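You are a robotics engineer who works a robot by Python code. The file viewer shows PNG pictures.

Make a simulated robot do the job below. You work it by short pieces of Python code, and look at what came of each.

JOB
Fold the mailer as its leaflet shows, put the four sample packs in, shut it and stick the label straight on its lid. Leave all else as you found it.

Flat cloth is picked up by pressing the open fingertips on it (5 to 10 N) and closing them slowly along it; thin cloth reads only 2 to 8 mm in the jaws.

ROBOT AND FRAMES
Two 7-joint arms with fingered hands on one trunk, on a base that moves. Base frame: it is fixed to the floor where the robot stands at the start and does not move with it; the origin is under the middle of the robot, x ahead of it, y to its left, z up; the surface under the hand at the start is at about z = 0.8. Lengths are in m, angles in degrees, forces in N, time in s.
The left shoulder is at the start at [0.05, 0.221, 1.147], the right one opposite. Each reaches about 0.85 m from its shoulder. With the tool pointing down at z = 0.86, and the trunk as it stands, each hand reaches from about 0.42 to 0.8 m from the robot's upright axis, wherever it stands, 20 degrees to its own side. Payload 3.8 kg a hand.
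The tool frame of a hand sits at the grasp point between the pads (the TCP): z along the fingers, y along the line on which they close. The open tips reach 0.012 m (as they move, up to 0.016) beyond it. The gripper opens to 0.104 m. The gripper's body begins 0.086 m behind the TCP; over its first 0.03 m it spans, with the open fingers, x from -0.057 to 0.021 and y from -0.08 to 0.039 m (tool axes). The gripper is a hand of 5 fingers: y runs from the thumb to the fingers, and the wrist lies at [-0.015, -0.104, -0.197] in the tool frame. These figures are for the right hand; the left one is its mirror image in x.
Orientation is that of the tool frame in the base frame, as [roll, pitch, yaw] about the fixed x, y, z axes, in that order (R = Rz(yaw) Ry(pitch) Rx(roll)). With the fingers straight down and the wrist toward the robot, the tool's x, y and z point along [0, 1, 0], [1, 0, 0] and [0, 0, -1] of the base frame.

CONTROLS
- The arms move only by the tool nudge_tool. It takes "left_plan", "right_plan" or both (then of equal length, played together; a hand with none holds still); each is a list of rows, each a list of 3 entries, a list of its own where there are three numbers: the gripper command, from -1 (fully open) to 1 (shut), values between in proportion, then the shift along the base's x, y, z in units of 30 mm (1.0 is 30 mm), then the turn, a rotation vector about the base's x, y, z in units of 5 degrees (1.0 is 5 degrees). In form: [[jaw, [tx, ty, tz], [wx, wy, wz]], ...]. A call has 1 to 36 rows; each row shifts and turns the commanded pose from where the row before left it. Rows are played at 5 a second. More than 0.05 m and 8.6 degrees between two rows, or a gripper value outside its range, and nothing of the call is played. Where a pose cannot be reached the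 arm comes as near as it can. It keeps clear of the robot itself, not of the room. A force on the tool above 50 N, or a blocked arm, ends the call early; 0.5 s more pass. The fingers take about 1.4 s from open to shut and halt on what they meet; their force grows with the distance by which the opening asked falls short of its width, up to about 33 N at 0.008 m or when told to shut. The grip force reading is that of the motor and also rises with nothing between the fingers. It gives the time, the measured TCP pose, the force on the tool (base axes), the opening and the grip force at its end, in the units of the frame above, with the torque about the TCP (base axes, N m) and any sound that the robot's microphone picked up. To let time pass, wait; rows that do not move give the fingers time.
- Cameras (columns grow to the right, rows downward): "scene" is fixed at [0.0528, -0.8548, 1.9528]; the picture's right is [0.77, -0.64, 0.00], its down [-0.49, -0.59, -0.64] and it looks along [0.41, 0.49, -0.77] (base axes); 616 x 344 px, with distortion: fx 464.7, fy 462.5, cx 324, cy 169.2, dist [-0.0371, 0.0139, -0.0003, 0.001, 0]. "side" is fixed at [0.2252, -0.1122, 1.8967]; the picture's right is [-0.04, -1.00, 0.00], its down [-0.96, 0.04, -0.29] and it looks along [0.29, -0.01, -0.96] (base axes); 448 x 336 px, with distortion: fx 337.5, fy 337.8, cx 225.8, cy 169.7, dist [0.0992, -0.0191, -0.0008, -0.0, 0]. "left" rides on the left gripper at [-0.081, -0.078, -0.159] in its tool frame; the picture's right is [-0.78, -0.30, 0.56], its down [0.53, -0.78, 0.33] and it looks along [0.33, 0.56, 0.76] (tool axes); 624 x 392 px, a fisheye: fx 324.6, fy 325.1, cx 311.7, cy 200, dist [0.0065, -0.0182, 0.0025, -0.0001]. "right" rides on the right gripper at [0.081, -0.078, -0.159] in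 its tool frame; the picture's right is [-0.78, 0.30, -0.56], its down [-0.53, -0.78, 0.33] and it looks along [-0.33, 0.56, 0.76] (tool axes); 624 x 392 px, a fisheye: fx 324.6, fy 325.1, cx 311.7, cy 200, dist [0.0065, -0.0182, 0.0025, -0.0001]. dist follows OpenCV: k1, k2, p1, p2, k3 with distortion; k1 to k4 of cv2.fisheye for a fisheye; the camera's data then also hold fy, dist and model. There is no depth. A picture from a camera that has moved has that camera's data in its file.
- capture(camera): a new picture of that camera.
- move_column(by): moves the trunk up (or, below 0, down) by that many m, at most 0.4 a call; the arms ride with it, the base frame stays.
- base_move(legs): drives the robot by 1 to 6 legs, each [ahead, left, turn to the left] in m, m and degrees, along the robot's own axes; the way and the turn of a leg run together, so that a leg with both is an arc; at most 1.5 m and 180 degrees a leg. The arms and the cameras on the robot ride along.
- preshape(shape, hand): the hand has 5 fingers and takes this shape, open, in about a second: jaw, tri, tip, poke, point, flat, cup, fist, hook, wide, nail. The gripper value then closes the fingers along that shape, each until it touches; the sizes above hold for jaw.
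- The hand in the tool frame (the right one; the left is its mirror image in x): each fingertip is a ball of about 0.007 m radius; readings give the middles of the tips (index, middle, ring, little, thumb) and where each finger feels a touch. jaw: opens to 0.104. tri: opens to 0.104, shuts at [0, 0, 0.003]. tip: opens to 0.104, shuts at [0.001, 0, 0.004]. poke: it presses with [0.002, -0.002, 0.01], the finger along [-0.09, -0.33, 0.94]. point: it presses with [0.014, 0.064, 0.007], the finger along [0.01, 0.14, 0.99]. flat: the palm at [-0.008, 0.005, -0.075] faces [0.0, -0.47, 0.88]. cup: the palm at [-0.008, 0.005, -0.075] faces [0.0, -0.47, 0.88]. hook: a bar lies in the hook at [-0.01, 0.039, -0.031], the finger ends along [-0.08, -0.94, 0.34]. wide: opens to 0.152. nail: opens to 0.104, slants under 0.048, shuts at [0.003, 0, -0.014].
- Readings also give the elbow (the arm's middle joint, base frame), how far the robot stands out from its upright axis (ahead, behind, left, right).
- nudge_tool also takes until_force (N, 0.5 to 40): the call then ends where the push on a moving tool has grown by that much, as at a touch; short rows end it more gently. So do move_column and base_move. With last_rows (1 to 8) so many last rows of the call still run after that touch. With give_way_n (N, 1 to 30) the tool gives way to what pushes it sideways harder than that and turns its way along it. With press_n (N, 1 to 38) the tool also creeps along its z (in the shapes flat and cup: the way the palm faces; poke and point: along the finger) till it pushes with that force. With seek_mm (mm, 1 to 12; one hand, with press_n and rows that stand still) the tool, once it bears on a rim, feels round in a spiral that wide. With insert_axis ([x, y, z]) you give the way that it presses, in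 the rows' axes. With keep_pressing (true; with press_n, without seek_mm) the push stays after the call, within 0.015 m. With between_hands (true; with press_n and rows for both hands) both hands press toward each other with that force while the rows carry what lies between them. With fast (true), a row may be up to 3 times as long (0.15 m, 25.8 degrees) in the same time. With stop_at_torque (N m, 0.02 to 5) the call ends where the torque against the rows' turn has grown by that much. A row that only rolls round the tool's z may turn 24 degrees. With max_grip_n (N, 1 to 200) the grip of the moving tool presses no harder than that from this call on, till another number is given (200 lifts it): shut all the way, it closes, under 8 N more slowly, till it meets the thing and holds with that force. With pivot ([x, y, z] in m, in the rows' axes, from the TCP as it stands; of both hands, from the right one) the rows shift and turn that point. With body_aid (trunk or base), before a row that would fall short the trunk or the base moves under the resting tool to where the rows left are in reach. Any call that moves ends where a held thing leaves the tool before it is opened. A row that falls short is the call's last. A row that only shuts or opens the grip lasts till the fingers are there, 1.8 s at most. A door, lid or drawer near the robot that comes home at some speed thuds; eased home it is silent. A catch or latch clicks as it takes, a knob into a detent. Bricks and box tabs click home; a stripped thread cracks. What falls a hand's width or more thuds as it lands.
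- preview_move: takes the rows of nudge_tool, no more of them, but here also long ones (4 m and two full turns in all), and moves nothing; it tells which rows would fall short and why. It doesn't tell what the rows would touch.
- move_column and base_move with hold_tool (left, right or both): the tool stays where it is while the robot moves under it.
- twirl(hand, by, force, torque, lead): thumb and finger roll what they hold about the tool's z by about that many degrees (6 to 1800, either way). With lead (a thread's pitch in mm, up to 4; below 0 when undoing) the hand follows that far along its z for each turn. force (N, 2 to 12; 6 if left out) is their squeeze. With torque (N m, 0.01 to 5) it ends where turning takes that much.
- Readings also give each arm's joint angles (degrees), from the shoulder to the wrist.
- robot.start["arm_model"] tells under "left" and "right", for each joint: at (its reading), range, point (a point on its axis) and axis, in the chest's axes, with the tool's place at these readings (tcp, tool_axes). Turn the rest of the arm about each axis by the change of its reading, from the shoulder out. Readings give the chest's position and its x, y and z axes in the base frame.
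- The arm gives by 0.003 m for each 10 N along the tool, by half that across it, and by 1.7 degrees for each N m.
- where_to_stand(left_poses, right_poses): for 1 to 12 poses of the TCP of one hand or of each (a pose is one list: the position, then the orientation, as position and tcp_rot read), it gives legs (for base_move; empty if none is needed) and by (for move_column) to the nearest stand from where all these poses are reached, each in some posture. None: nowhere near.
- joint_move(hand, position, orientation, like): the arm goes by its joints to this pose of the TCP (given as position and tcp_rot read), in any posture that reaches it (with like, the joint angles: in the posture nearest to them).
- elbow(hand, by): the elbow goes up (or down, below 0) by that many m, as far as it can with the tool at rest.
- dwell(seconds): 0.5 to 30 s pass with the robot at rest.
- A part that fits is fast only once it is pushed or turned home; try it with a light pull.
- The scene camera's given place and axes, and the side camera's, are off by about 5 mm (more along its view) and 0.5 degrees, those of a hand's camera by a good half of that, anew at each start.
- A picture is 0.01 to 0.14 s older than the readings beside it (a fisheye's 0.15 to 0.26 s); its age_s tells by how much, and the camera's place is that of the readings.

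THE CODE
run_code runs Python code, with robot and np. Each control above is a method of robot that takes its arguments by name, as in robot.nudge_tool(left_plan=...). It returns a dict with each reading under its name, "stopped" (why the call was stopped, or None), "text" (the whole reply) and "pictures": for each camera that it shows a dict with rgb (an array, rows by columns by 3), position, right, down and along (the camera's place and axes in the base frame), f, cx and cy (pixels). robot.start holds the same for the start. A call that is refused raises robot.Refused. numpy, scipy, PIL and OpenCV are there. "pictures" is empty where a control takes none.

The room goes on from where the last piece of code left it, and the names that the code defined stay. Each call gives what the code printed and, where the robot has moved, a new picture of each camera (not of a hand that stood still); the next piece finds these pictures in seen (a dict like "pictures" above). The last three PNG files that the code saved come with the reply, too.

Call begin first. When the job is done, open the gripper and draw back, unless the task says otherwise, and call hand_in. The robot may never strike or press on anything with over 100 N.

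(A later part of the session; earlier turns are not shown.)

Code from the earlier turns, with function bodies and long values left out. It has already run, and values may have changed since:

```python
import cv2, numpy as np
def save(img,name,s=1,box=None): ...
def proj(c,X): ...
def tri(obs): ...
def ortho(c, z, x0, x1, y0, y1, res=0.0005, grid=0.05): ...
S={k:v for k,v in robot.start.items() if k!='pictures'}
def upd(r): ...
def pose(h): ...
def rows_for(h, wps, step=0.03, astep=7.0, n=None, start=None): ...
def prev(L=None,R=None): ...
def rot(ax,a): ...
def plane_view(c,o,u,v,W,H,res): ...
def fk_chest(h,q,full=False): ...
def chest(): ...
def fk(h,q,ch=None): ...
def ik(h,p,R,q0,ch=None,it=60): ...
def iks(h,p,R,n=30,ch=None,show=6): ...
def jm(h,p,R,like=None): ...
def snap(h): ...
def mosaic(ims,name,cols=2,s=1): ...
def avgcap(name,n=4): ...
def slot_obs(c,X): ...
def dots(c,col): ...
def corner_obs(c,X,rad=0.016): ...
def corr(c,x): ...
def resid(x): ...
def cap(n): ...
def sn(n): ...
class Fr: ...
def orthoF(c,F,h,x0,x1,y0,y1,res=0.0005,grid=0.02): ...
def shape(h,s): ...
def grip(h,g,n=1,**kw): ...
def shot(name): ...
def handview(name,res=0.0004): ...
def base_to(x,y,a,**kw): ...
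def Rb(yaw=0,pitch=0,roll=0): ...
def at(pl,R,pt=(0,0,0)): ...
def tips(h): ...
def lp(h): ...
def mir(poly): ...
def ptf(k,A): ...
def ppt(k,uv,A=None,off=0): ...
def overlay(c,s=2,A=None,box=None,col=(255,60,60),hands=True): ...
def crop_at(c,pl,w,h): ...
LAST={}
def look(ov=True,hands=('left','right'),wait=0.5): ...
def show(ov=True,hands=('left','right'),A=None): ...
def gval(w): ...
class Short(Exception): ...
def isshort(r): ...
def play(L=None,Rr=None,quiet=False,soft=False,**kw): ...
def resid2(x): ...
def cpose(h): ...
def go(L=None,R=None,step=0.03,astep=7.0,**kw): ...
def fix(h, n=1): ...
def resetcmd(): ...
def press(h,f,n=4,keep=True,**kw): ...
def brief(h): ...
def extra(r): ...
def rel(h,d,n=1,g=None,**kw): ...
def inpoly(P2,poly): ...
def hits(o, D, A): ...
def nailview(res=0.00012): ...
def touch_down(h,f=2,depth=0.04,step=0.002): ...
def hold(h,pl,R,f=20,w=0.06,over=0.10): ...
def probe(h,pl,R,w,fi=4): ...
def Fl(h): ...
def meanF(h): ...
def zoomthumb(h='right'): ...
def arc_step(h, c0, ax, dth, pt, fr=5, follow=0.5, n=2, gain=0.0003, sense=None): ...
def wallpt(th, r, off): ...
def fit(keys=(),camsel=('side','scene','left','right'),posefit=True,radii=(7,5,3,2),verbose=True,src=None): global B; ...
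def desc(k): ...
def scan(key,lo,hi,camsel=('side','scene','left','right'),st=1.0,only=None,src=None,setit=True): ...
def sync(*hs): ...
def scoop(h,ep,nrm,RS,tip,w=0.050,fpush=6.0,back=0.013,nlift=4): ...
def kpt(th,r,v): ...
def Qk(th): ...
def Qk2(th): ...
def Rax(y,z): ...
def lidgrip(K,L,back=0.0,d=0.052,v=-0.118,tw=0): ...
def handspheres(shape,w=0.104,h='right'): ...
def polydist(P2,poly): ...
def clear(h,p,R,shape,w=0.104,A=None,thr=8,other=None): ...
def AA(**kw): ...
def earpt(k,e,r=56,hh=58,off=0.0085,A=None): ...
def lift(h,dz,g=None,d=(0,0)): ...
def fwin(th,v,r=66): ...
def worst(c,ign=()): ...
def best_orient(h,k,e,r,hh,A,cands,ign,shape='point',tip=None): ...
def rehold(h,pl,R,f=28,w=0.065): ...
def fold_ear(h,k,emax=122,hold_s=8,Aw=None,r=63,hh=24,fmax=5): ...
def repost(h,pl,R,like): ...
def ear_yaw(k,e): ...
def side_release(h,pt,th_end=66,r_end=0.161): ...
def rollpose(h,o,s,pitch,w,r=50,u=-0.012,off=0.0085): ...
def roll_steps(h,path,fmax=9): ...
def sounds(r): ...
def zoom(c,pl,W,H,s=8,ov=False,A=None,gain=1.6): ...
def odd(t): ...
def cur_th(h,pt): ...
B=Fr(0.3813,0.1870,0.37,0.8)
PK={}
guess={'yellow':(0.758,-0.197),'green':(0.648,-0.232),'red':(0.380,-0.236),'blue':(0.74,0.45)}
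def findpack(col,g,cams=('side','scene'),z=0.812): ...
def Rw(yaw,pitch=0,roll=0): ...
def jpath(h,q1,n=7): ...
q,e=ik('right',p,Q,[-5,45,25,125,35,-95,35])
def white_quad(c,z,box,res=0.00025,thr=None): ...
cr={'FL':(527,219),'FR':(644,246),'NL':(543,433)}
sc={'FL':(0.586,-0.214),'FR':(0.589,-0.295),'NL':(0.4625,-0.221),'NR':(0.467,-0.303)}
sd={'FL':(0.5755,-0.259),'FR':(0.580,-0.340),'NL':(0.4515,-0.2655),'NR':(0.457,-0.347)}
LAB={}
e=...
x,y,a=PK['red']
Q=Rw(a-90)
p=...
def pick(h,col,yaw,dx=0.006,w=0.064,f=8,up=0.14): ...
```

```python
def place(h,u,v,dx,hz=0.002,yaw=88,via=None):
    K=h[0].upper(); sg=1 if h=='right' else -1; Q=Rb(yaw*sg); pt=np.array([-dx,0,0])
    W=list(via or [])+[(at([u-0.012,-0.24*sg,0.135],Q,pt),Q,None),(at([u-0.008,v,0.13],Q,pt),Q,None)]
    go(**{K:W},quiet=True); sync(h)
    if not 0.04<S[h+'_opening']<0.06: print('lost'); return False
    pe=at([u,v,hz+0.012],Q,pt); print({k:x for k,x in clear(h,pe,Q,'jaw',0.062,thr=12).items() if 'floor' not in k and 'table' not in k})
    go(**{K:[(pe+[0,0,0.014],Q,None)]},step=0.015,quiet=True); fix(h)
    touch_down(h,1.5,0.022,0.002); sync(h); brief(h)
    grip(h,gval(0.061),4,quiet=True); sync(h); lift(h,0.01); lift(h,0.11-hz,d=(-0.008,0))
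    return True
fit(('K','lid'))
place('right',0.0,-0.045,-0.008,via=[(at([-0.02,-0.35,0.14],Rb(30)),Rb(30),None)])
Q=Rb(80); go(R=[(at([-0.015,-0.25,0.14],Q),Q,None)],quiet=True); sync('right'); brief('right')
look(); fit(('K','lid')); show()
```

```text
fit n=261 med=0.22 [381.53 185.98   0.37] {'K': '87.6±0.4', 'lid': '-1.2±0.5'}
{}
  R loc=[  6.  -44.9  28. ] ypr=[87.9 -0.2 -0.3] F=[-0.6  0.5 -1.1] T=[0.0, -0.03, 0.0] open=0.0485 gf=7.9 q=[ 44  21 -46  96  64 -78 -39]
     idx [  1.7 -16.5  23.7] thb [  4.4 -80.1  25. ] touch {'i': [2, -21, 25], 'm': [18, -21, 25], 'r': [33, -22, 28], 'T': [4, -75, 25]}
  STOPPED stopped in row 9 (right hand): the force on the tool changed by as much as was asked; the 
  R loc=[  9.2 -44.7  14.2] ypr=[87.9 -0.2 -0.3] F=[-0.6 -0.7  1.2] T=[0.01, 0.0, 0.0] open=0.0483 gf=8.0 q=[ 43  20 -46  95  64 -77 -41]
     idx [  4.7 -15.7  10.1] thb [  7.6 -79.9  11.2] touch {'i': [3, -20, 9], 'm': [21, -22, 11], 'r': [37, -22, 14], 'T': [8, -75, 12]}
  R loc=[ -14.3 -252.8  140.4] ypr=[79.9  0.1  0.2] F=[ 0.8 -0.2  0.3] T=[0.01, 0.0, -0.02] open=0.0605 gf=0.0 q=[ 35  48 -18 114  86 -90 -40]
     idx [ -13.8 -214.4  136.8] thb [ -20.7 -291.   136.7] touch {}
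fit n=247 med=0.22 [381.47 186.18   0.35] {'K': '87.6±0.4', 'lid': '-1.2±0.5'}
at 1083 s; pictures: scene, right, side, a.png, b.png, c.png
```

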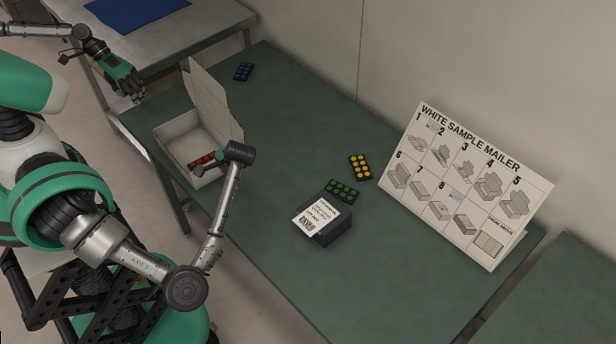

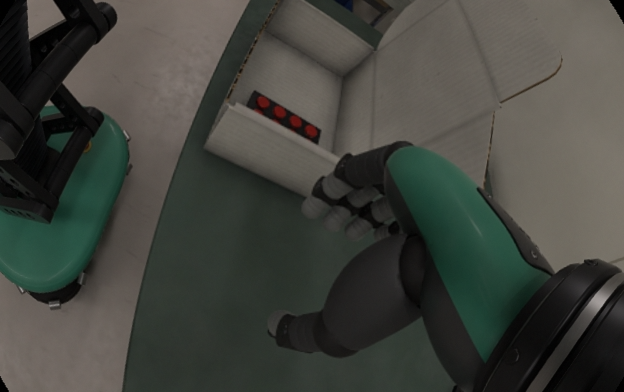

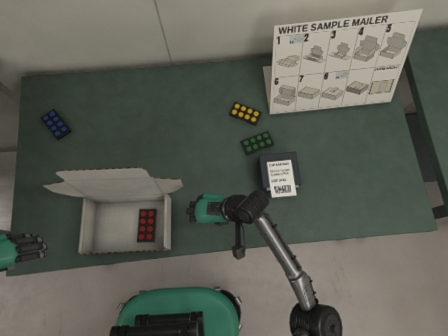

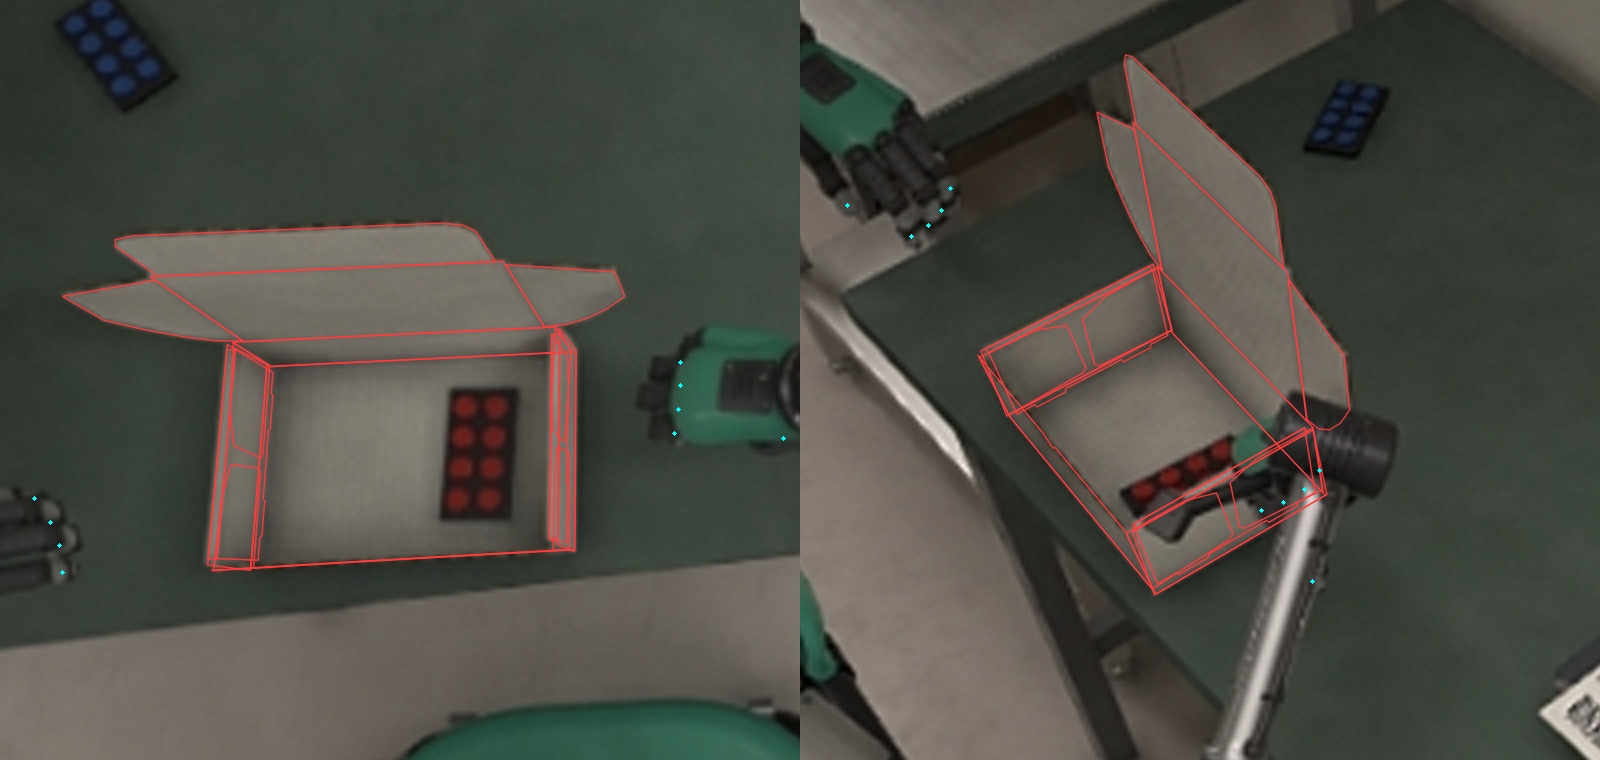

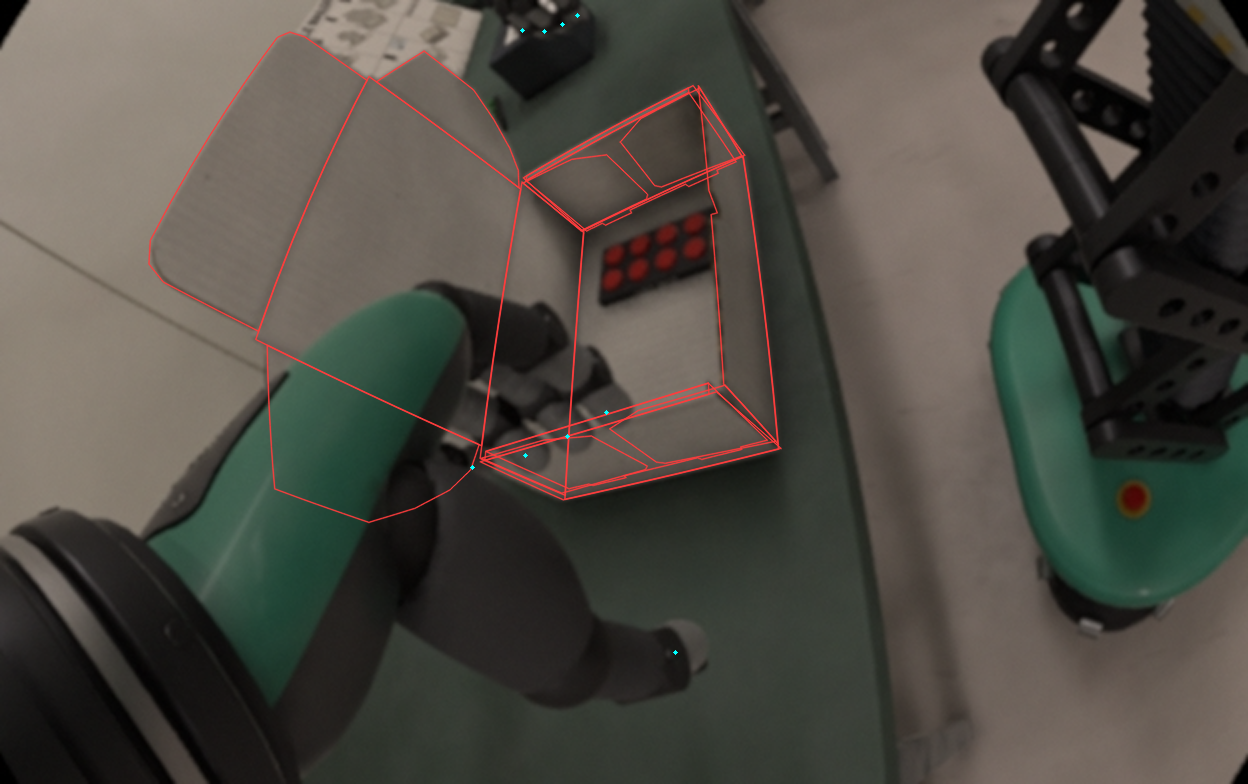

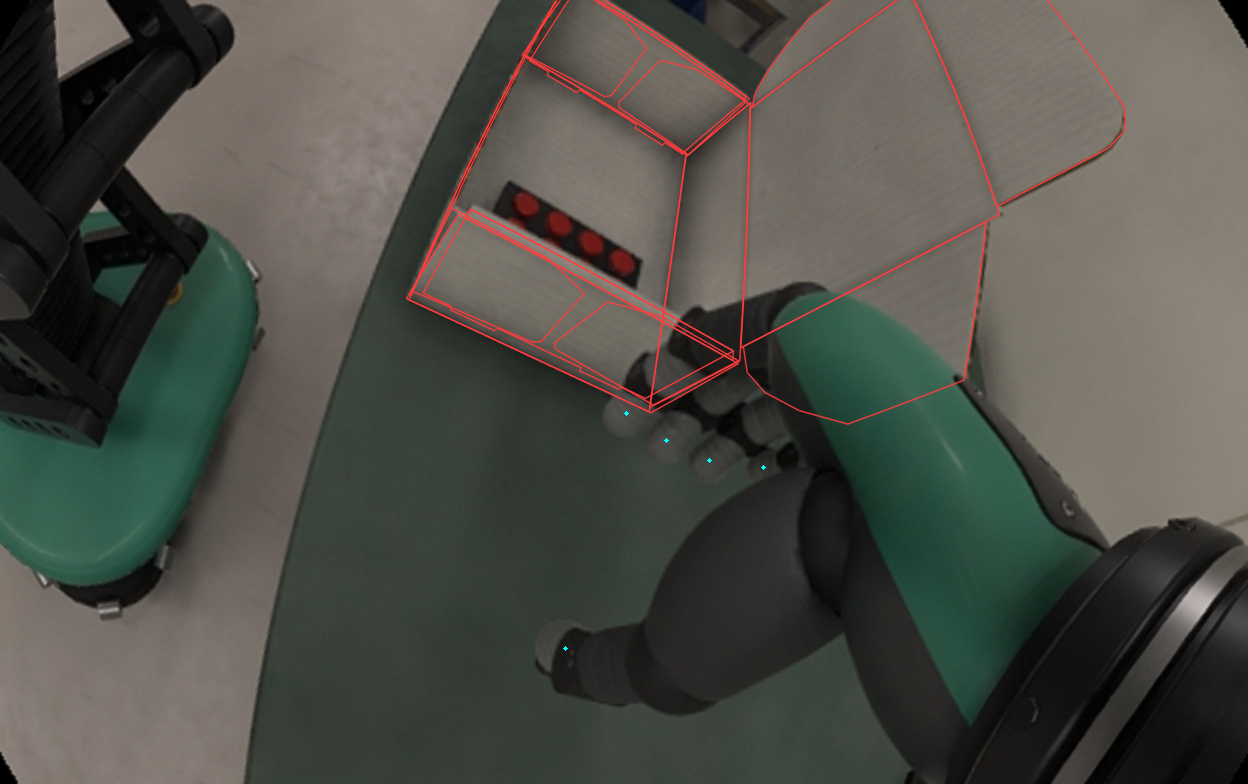

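```python
QL=Rw(-60,5); go(L=[(np.array([0.23,0.53,0.97]),QL,None)],quiet=True); sync('left'); brief('left')
base_to(0.06,0.03,0); sync()
x,y,a=PK['green']; Q=Rw(a-90)
W=[(np.array([x,y,0.95])+Q.apply([0.004,0,0]),Q,gval(0.063))]
prev(R=W+[(W[0][0]-[0,0,0.138],Q,None)])
go(R=W,quiet=True); sync('right'); brief('right')
look(ov=False); g=findpack('green',guess['green'],('right',)); print(g); print(findpack('yellow',guess['yellow'],('right',)))
BLK=[(0.471,-0.232),(0.578,-0.227),(0.5845,-0.342),(0.478,-0.349)]
for dx in (0.008,0.004,0,-0.006):
    p=np.array([x,y,0.812])+Q.apply([dx,0,0]); nm,C,r=handspheres('jaw',0.063,'right'); X=p+Q.apply(C)
    d=np.hypot(polydist(X[:,:2],BLK),np.clip(X[:,2]-0.876,0,None))-r; print(dx,round(d.min(),4),nm[np.argmin(d)])
```

```text
L loc=[-151.4  343.6  170.3] ypr=[-60.2   5.3  -0.1] F=[-0.8  0.8 -0.2] T=[0.01, -0.03, 0.0] open=0.0637 gf=0.1 q=[ 60 126 -70 120 148 -58 -85]
     idx [-137.3  307.2  170.7] thb [-172.1  378.8  163.8] touch {}
base [0.0641, 0.0311, 0.1]
every row is in reach
right fingertips at the last pose, as now bent (base frame): [[0.68, -0.21, 0.808], [0.686, -0.226, 0.808], [0.692, -0.242, 0.811], [0.698, -0.255, 0.824], [0.609, -0.241, 0.809]]
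  R loc=[ 263.1 -415.4  147.8] ypr=[18.5 -0.   0. ] F=[ 0.1 -0.3  0. ] T=[0.02, -0.04, -0.05] open=0.0622 gf=0.1 q=[ 47  42 -22  97  51 -81   5]
     idx [ 298.1 -397.3  144. ] thb [ 226.5 -428.   144.2] touch {}
green right 8 [ 0.6463 -0.2304] 108.9
[  0.6463  -0.2304 108.9436]
yellow right 8 [ 0.7571 -0.1956] 64.1
[ 0.7571 -0.1956 64.1235]
0.008 0.0154 T
0.004 0.0165 T
0 0.0176 T
-0.006 0.0192 T
at 1090 s; pictures: scene, right, left, side, a.png, b.png, c.png
```

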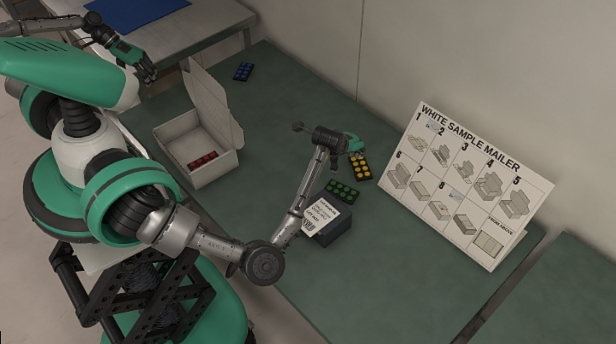

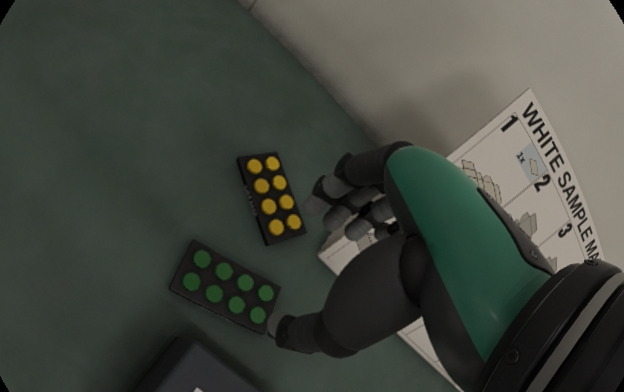

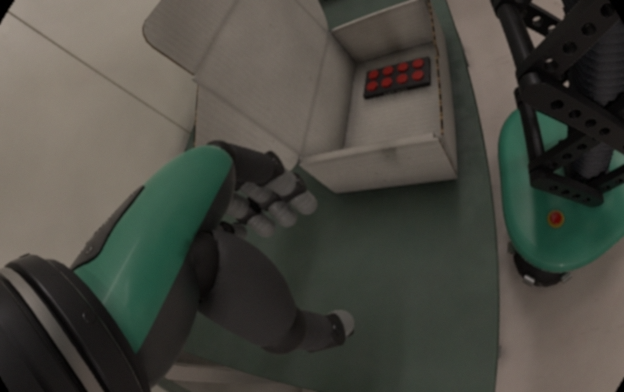

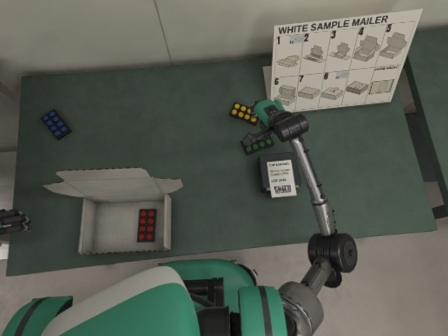

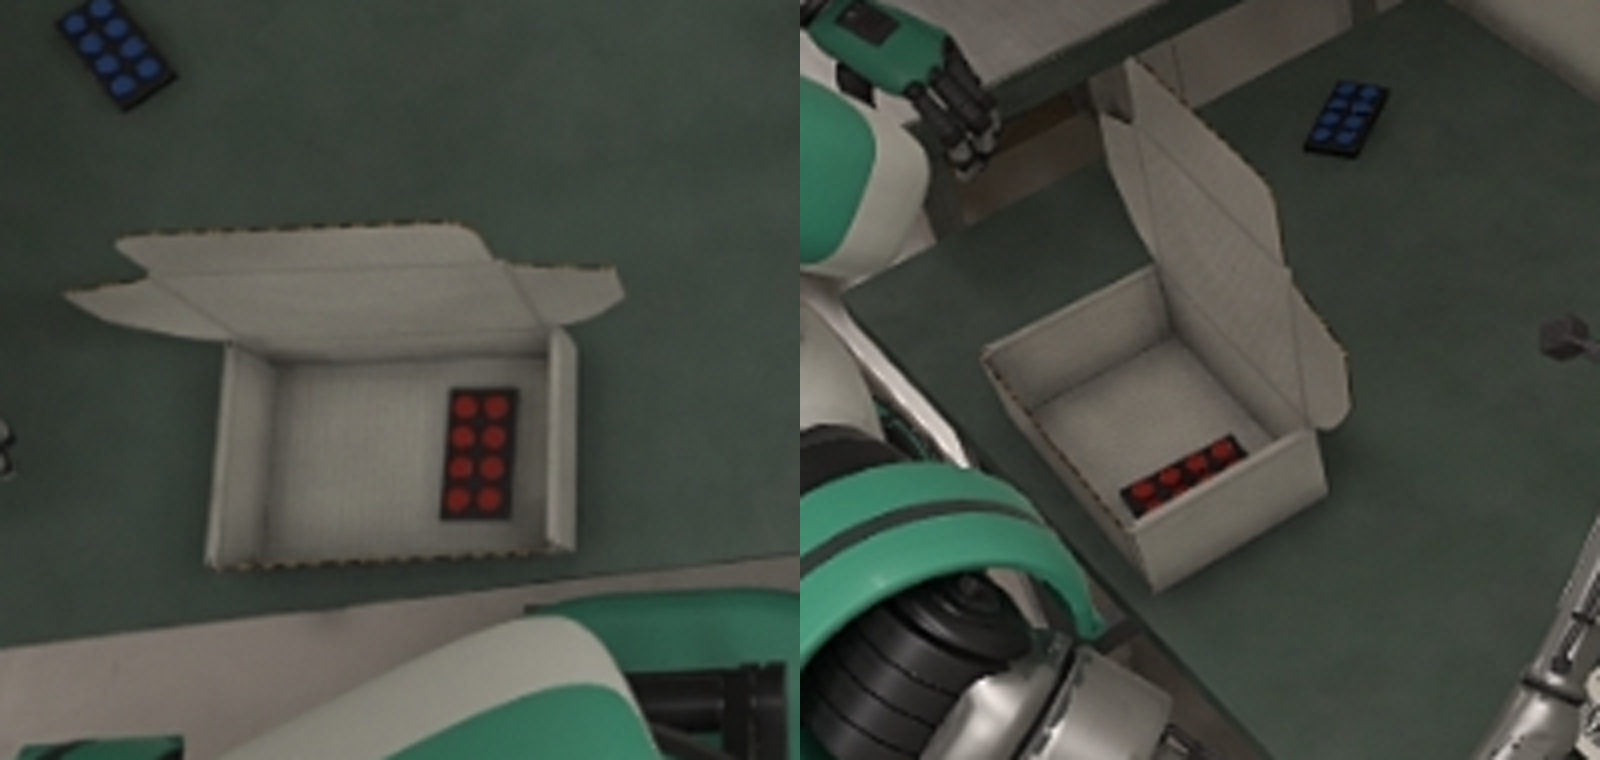

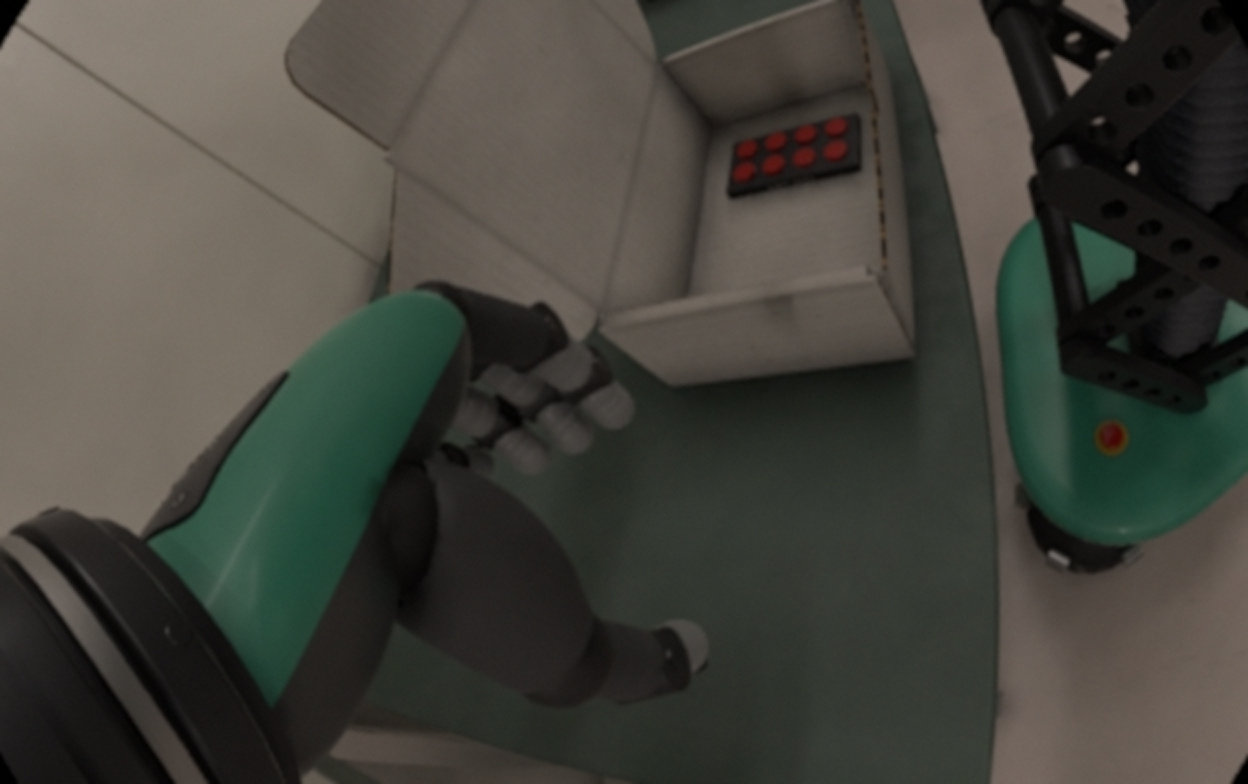

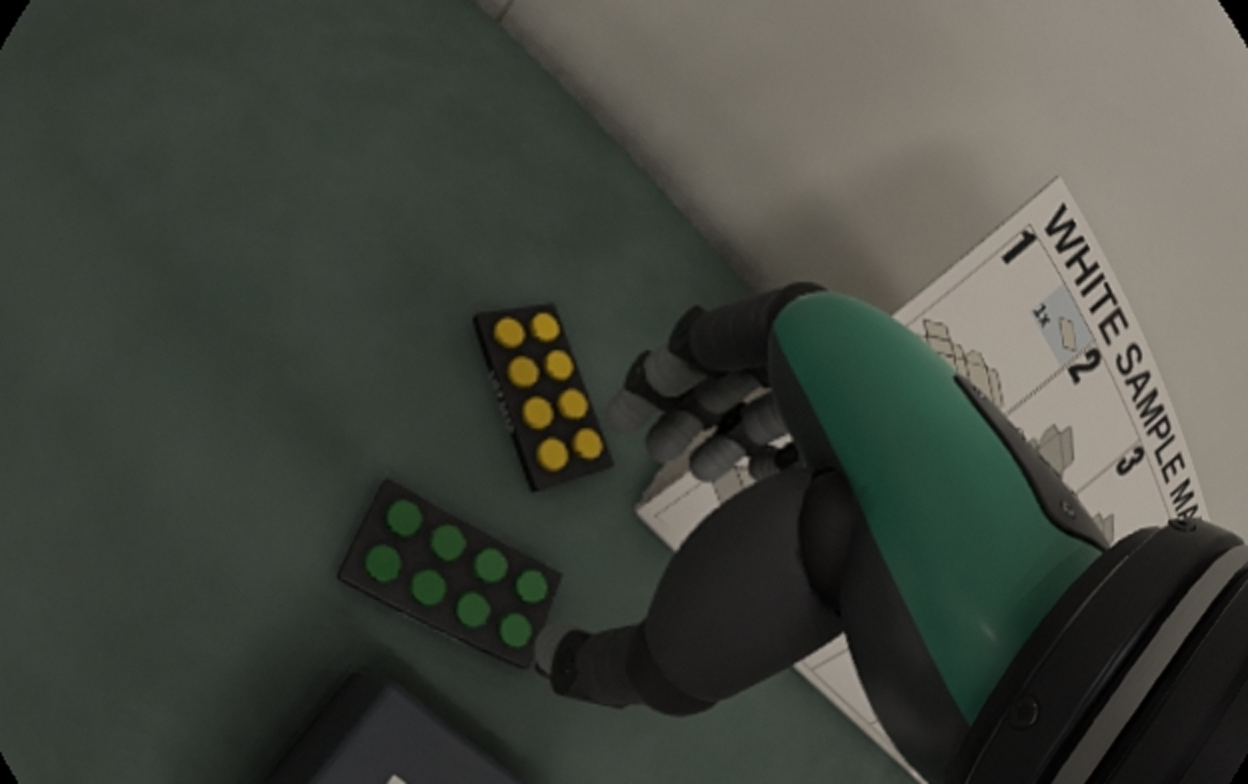

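```python
x,y,a=PK['green']; Q=Rw(a-90); q,e=ik('right',np.array([x,y,0.812]),Q,S['right_joint angles']); print(np.round(fk('right',q)[2][3:6],3))
via=[(np.array([0.46,-0.17,0.945]),Rw(55),None)]
Qp=Rb(88)
prev(R=via+[(at([-0.012,-0.24,0.135],Qp),Qp,None),(at([-0.008,0.045,0.13],Qp),Qp,None),(at([0,0.045,0.014],Qp),Qp,None)])
ok=pick('right','green',a-90,dx=0.004,w=0.063)
if ok:
    place('right',0.003,0.045,0.004,via=via)
    Q=Rb(80); go(R=[(at([-0.015,-0.25,0.14],Q),Q,None)],quiet=True); sync('right'); brief('right')
look(); fit(('K','lid')); show()
```

```text
[[ 0.237 -0.365  0.97 ]
 [ 0.345 -0.351  0.969]
 [ 0.553 -0.28   1.009]]
every row is in reach
right fingertips at the last pose, as now bent (base frame): [[0.375, 0.27, 0.812], [0.392, 0.27, 0.812], [0.409, 0.269, 0.815], [0.423, 0.272, 0.828], [0.379, 0.192, 0.813]]
  R loc=[ 261.5 -417.2   30.7] ypr=[18.5 -0.   0. ] F=[-0.1 -0.3 -0.1] T=[0.02, -0.01, -0.03] open=0.0622 gf=0.1 q=[ 36  40 -24  92  46 -66   2]
     idx [ 296.5 -399.1   26.9] thb [ 224.9 -429.8   27.1] touch {}
  STOPPED stopped in row 11 (right hand): the force on the tool changed by as much as was asked; the
  R loc=[ 261.8 -416.7   11.3] ypr=[18.4  0.1  0. ] F=[-0.8 -0.1  1.2] T=[0.01, -0.02, 0.01] open=0.0623 gf=0.2 q=[ 35  40 -25  90  46 -64   1]
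     idx [ 296.8 -398.6    7.6] thb [ 225.2 -429.2    7.6] touch {'m': [301, -413, 0]}
  R loc=[ 262.2 -416.2   13.5] ypr=[18.5 -0.   0. ] F=[ 0.9 -1.  -0.1] T=[-0.01, -0.02, -0.03] open=0.0494 gf=8.3 q=[ 35  40 -25  90  46 -64   1]
     idx [ 291.2 -400.     9.2] thb [ 230.3 -425.1   10.6] touch {'i': [286, -402, 9], 'm': [291, -418, 10], 'r': [296, -435, 12], 'T': [237, -424, 11]}
  R loc=[ 262.2 -416.2   13.6] ypr=[18.5 -0.   0. ] F=[-0.3 -0.4 -0.1] T=[0.02, -0.02, -0.04] open=0.0486 gf=7.7 q=[ 35  40 -25  90  46 -64   1]
     idx [ 291.2 -400.     9.3] thb [ 230.7 -427.3   10.6] touch {'i': [286, -402, 9], 'm': [291, -418, 9], 'r': [296, -434, 12], 'T': [237, -425, 11]}
  R loc=[ 262.5 -415.2   29.9] ypr=[18.4 -0.   0. ] F=[-0.4  1.3 -0.9] T=[0.04, -0.01, 0.03] open=0.0479 gf=8.0 q=[ 36  40 -25  92  46 -66   2]
     idx [ 291.5 -399.    25.6] thb [ 231.  -426.3   26.9] touch {'i': [286, -401, 26], 'm': [291, -417, 26], 'r': [297, -434, 29], 'T': [237, -424, 27]}
  R loc=[ 263.7 -416.1  138.7] ypr=[18.5 -0.   0. ] F=[-0.7  0.7 -0.6] T=[0.03, -0.04, 0.0] open=0.0479 gf=7.9 q=[ 46  42 -22  97  50 -80   4]
     idx [ 292.7 -399.9  134.4] thb [ 232.2 -427.2  135.7] touch {'i': [287, -402, 134], 'm': [292, -418, 134], 'r': [298, -434, 137], 'T': [238, -425, 136]}
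[-0.2795  0.0817 -0.36  ]
{'m-iL': 11}
  R loc=[ 0.  45.  26.8] ypr=[87.8 -0.2  0.3] F=[ 0.2 -0.7 -0.9] T=[0.01, 0.02, 0.01] open=0.0492 gf=8.2 q=[ 48   4 -69  99  48 -72 -11]
     idx [-3.9 76.  22.1] thb [-0.7 11.6 23.9] touch {'i': [-5, 72, 22], 'm': [12, 71, 23], 'r': [29, 70, 26], 'T': [-1, 17, 24]}
  STOPPED stopped in row 8 (right hand): the force on the tool changed by as much as was asked; the 
  R loc=[-1.1 45.6 17.3] ypr=[87.9 -0.3  0.3] F=[0.9 0.3 0. ] T=[0.02, 0.02, -0.01] open=0.0492 gf=7.9 q=[ 47   4 -69  98  48 -70 -12]
     idx [-5.1 76.6 12.6] thb [-2.  11.4 14.2] touch {'i': [-6, 72, 13], 'm': [11, 71, 14], 'r': [26, 70, 16], 'T': [-1, 17, 14]}
  R loc=[ -14.  -251.7  141.5] ypr=[79.9 -0.1 -0.2] F=[0.9 0.9 0. ] T=[0.01, -0.01, -0.01] open=0.0610 gf=0.1 q=[ 29  55 -25 142  81 -80 -17]
     idx [ -13.7 -213.4  137.1] thb [ -21.  -289.9  138. ] touch {}
fit n=236 med=0.20 [381.96 186.83   0.29] {'K': '87.6±0.3', 'lid': '-1.1±0.5'}
at 1124 s; pictures: scene, right, side, a.png, b.png, c.png
```

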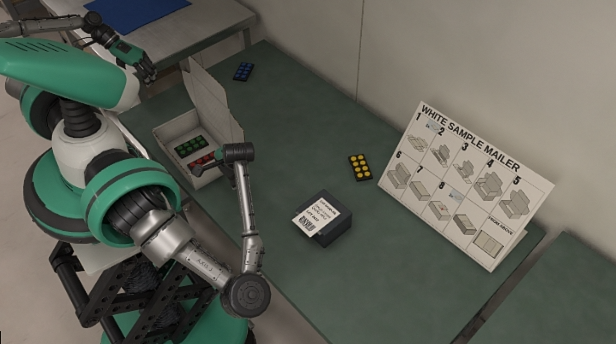

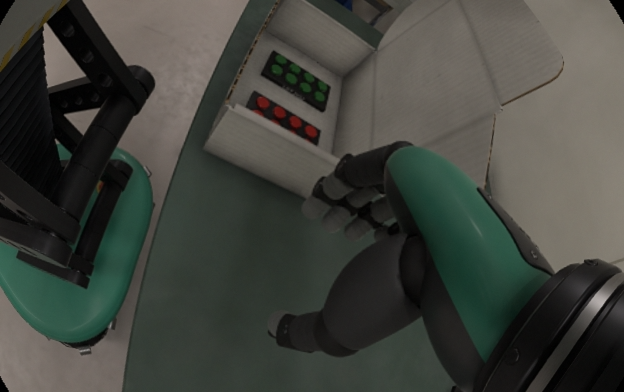

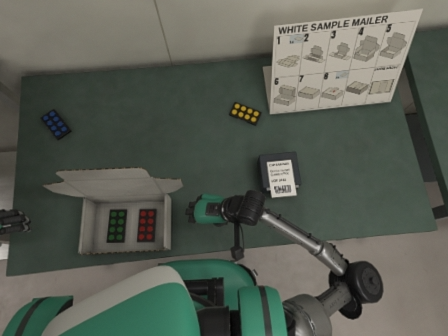

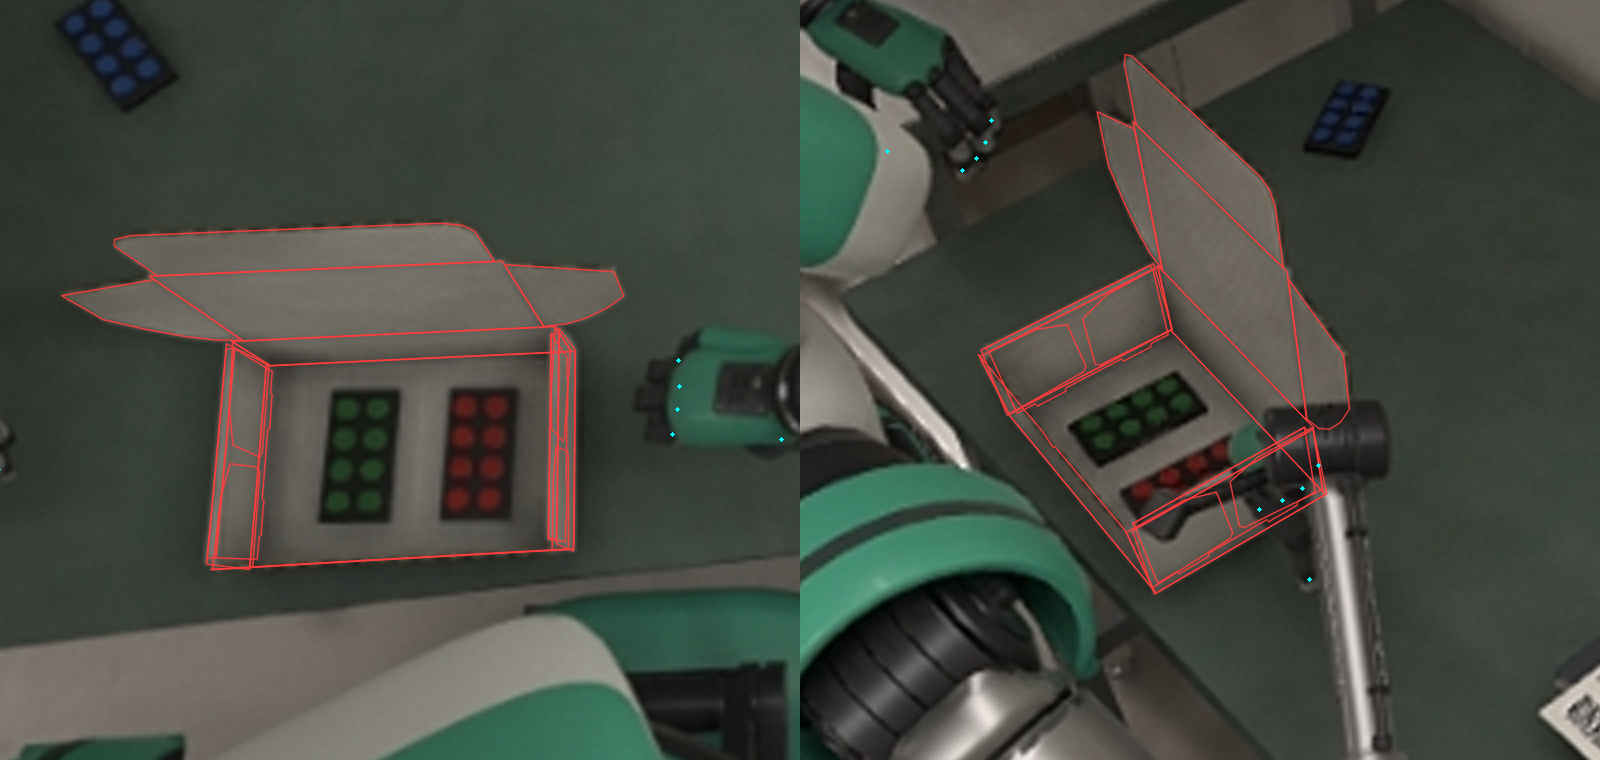

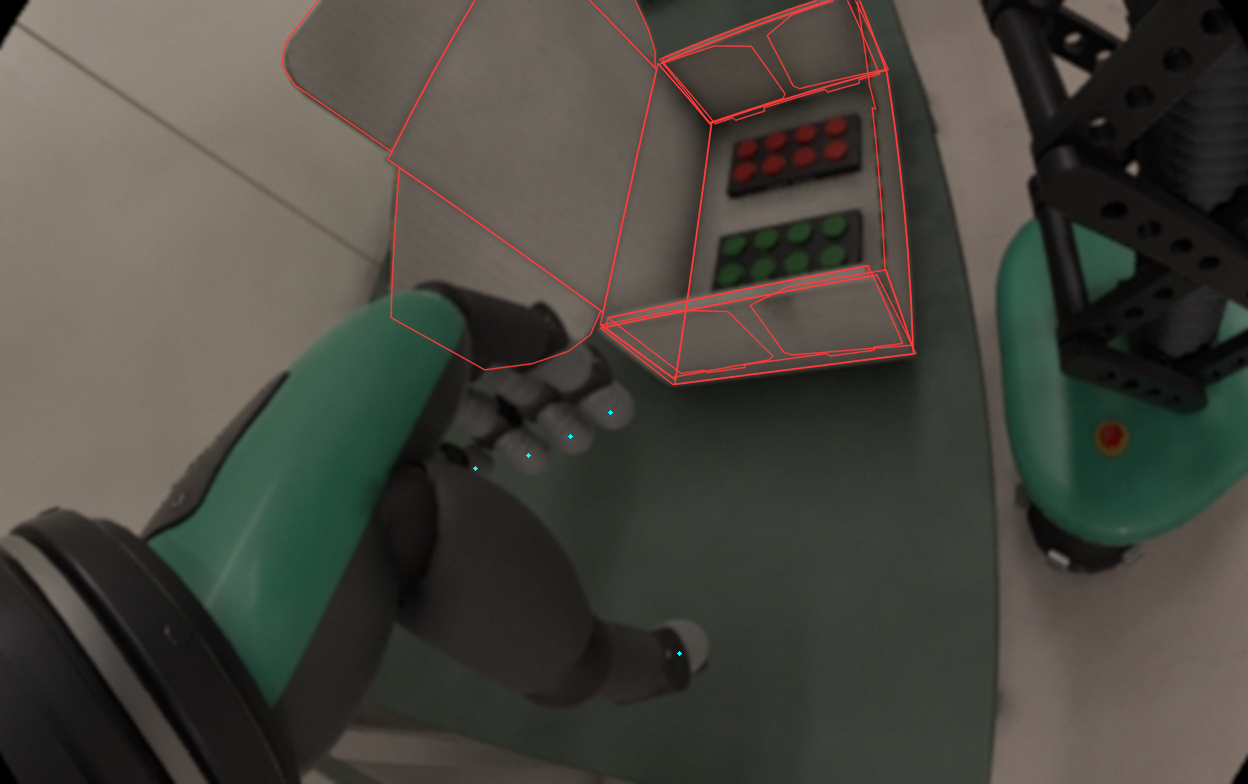

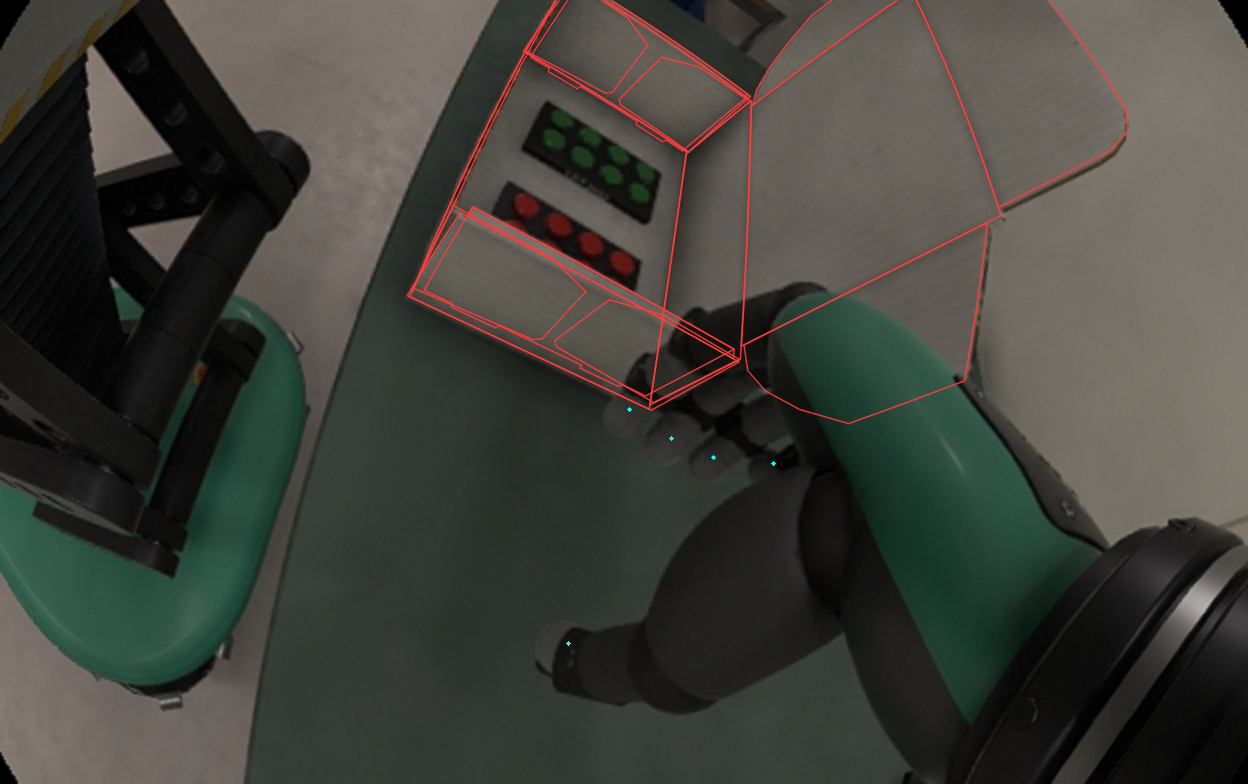

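```python
rp=findpack('red',B.w([0,-0.045,0])[:2],('side',),z=0.814); rl=B.l(np.array([rp[0],rp[1],0.8])); print(rl)
x,y,a=PK['yellow']; Q=Rw(a-90); ph=np.array([x,y,0.945])+Q.apply([0.012,0,0])
W=[(np.array([0.48,-0.15,0.95]),Rw(50),None),(np.array([0.65,-0.17,0.95]),Rw(5),None),(ph,Q,gval(0.063))]
prev(R=W+[(ph-[0,0,0.133],Q,None)])
go(R=W,quiet=True); sync('right'); brief('right')
q,e=ik('right',ph-[0,0,0.133],Q,S['right_joint angles']); print(np.round(fk('right',q)[2][3:6],3))
ok=pick('right','yellow',a-90,dx=0.012,w=0.063)
look(ov=False)
```

```text
red side 8 [0.3806 0.1374] 177.8
[-0.0016 -0.0494  0.    ]
every row is in reach
right fingertips at the last pose, as now bent (base frame): [[0.801, -0.196, 0.807], [0.792, -0.211, 0.807], [0.786, -0.226, 0.81], [0.781, -0.241, 0.823], [0.729, -0.168, 0.808]]
  R loc=[ 379.7 -371.2  141.7] ypr=[-25.8  -0.1  -0.2] F=[ 0.   0.3 -0.2] T=[-0.04, -0.02, 0.02] open=0.0630 gf=0.1 q=[ 69  19 -39  63  18 -84  46]
     idx [ 416.5 -381.8  137.3] thb [ 343.  -355.   138.8] touch {}
[[ 0.349 -0.254  1.01 ]
 [ 0.456 -0.234  0.995]
 [ 0.663 -0.154  1.009]]
  R loc=[ 381.3 -374.2   30. ] ypr=[-26.3  -0.    0.4] F=[-0.  -0.6  0.5] T=[0.02, 0.03, -0.01] open=0.0630 gf=0.1 q=[ 61  16 -40  56  14 -71  50]
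     idx [ 418.  -385.1   25.7] thb [ 344.8 -357.7   27. ] touch {}
  STOPPED stopped in row 11 (right hand): the force on the tool changed by as much as was asked; the
  R loc=[ 379.  -372.1   12.3] ypr=[-26.3   0.1   0.4] F=[ 0.7  0.8 -0.6] T=[-0.02, -0.01, 0.0] open=0.0631 gf=0.0 q=[ 61  16 -42  54  14 -69  52]
     idx [ 415.7 -383.1    8.1] thb [ 342.5 -355.7    9.2] touch {'m': [408, -397, 0]}
  R loc=[ 378.5 -372.5   12.4] ypr=[-26.2  -0.2   0.3] F=[-0.3 -0.8  0. ] T=[0.04, -0.01, 0.04] open=0.0487 gf=8.4 q=[ 61  17 -42  54  14 -69  52]
     idx [ 408.7 -380.8    7.9] thb [ 348.7 -356.8    9.5] touch {'i': [404, -379, 9], 'm': [397, -393, 8], 'r': [389, -409, 13], 'T': [354, -359, 10]}
  R loc=[ 378.6 -372.5   12.4] ypr=[-26.2  -0.2   0.3] F=[ 0.2 -0.1  0.7] T=[0.03, 0.02, 0.01] open=0.0487 gf=7.7 q=[ 61  17 -42  54  14 -69  52]
     idx [ 408.8 -380.8    7.9] thb [ 348.8 -356.8    9.5] touch {'i': [405, -378, 8], 'm': [397, -395, 9], 'r': [389, -410, 13], 'T': [354, -359, 10]}
  R loc=[ 380.2 -372.    28. ] ypr=[-26.3  -0.1   0.3] F=[-1.   0.7 -0.2] T=[0.01, -0.01, 0.0] open=0.0487 gf=8.1 q=[ 62  17 -42  56  14 -71  51]
     idx [ 410.4 -380.3   23.6] thb [ 349.5 -356.9   24.9] touch {'i': [407, -377, 23], 'm': [398, -393, 25], 'r': [391, -408, 28], 'T': [355, -359, 25]}
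  R loc=[ 378.7 -370.   138.7] ypr=[-26.2  -0.1   0.3] F=[-0.9 -0.1 -0.3] T=[-0.04, -0.01, 0.0] open=0.0487 gf=8.1 q=[ 69  18 -38  63  17 -84  47]
     idx [ 408.9 -378.3  134.3] thb [ 348.  -355.1  135.6] touch {'i': [405, -376, 134], 'm': [397, -391, 135], 'r': [390, -406, 138], 'T': [354, -358, 136]}
[ 0.4599 -0.0223 -0.42  ]
at 1143 s; pictures: scene, right, side, a.png, b.png, c.png
```

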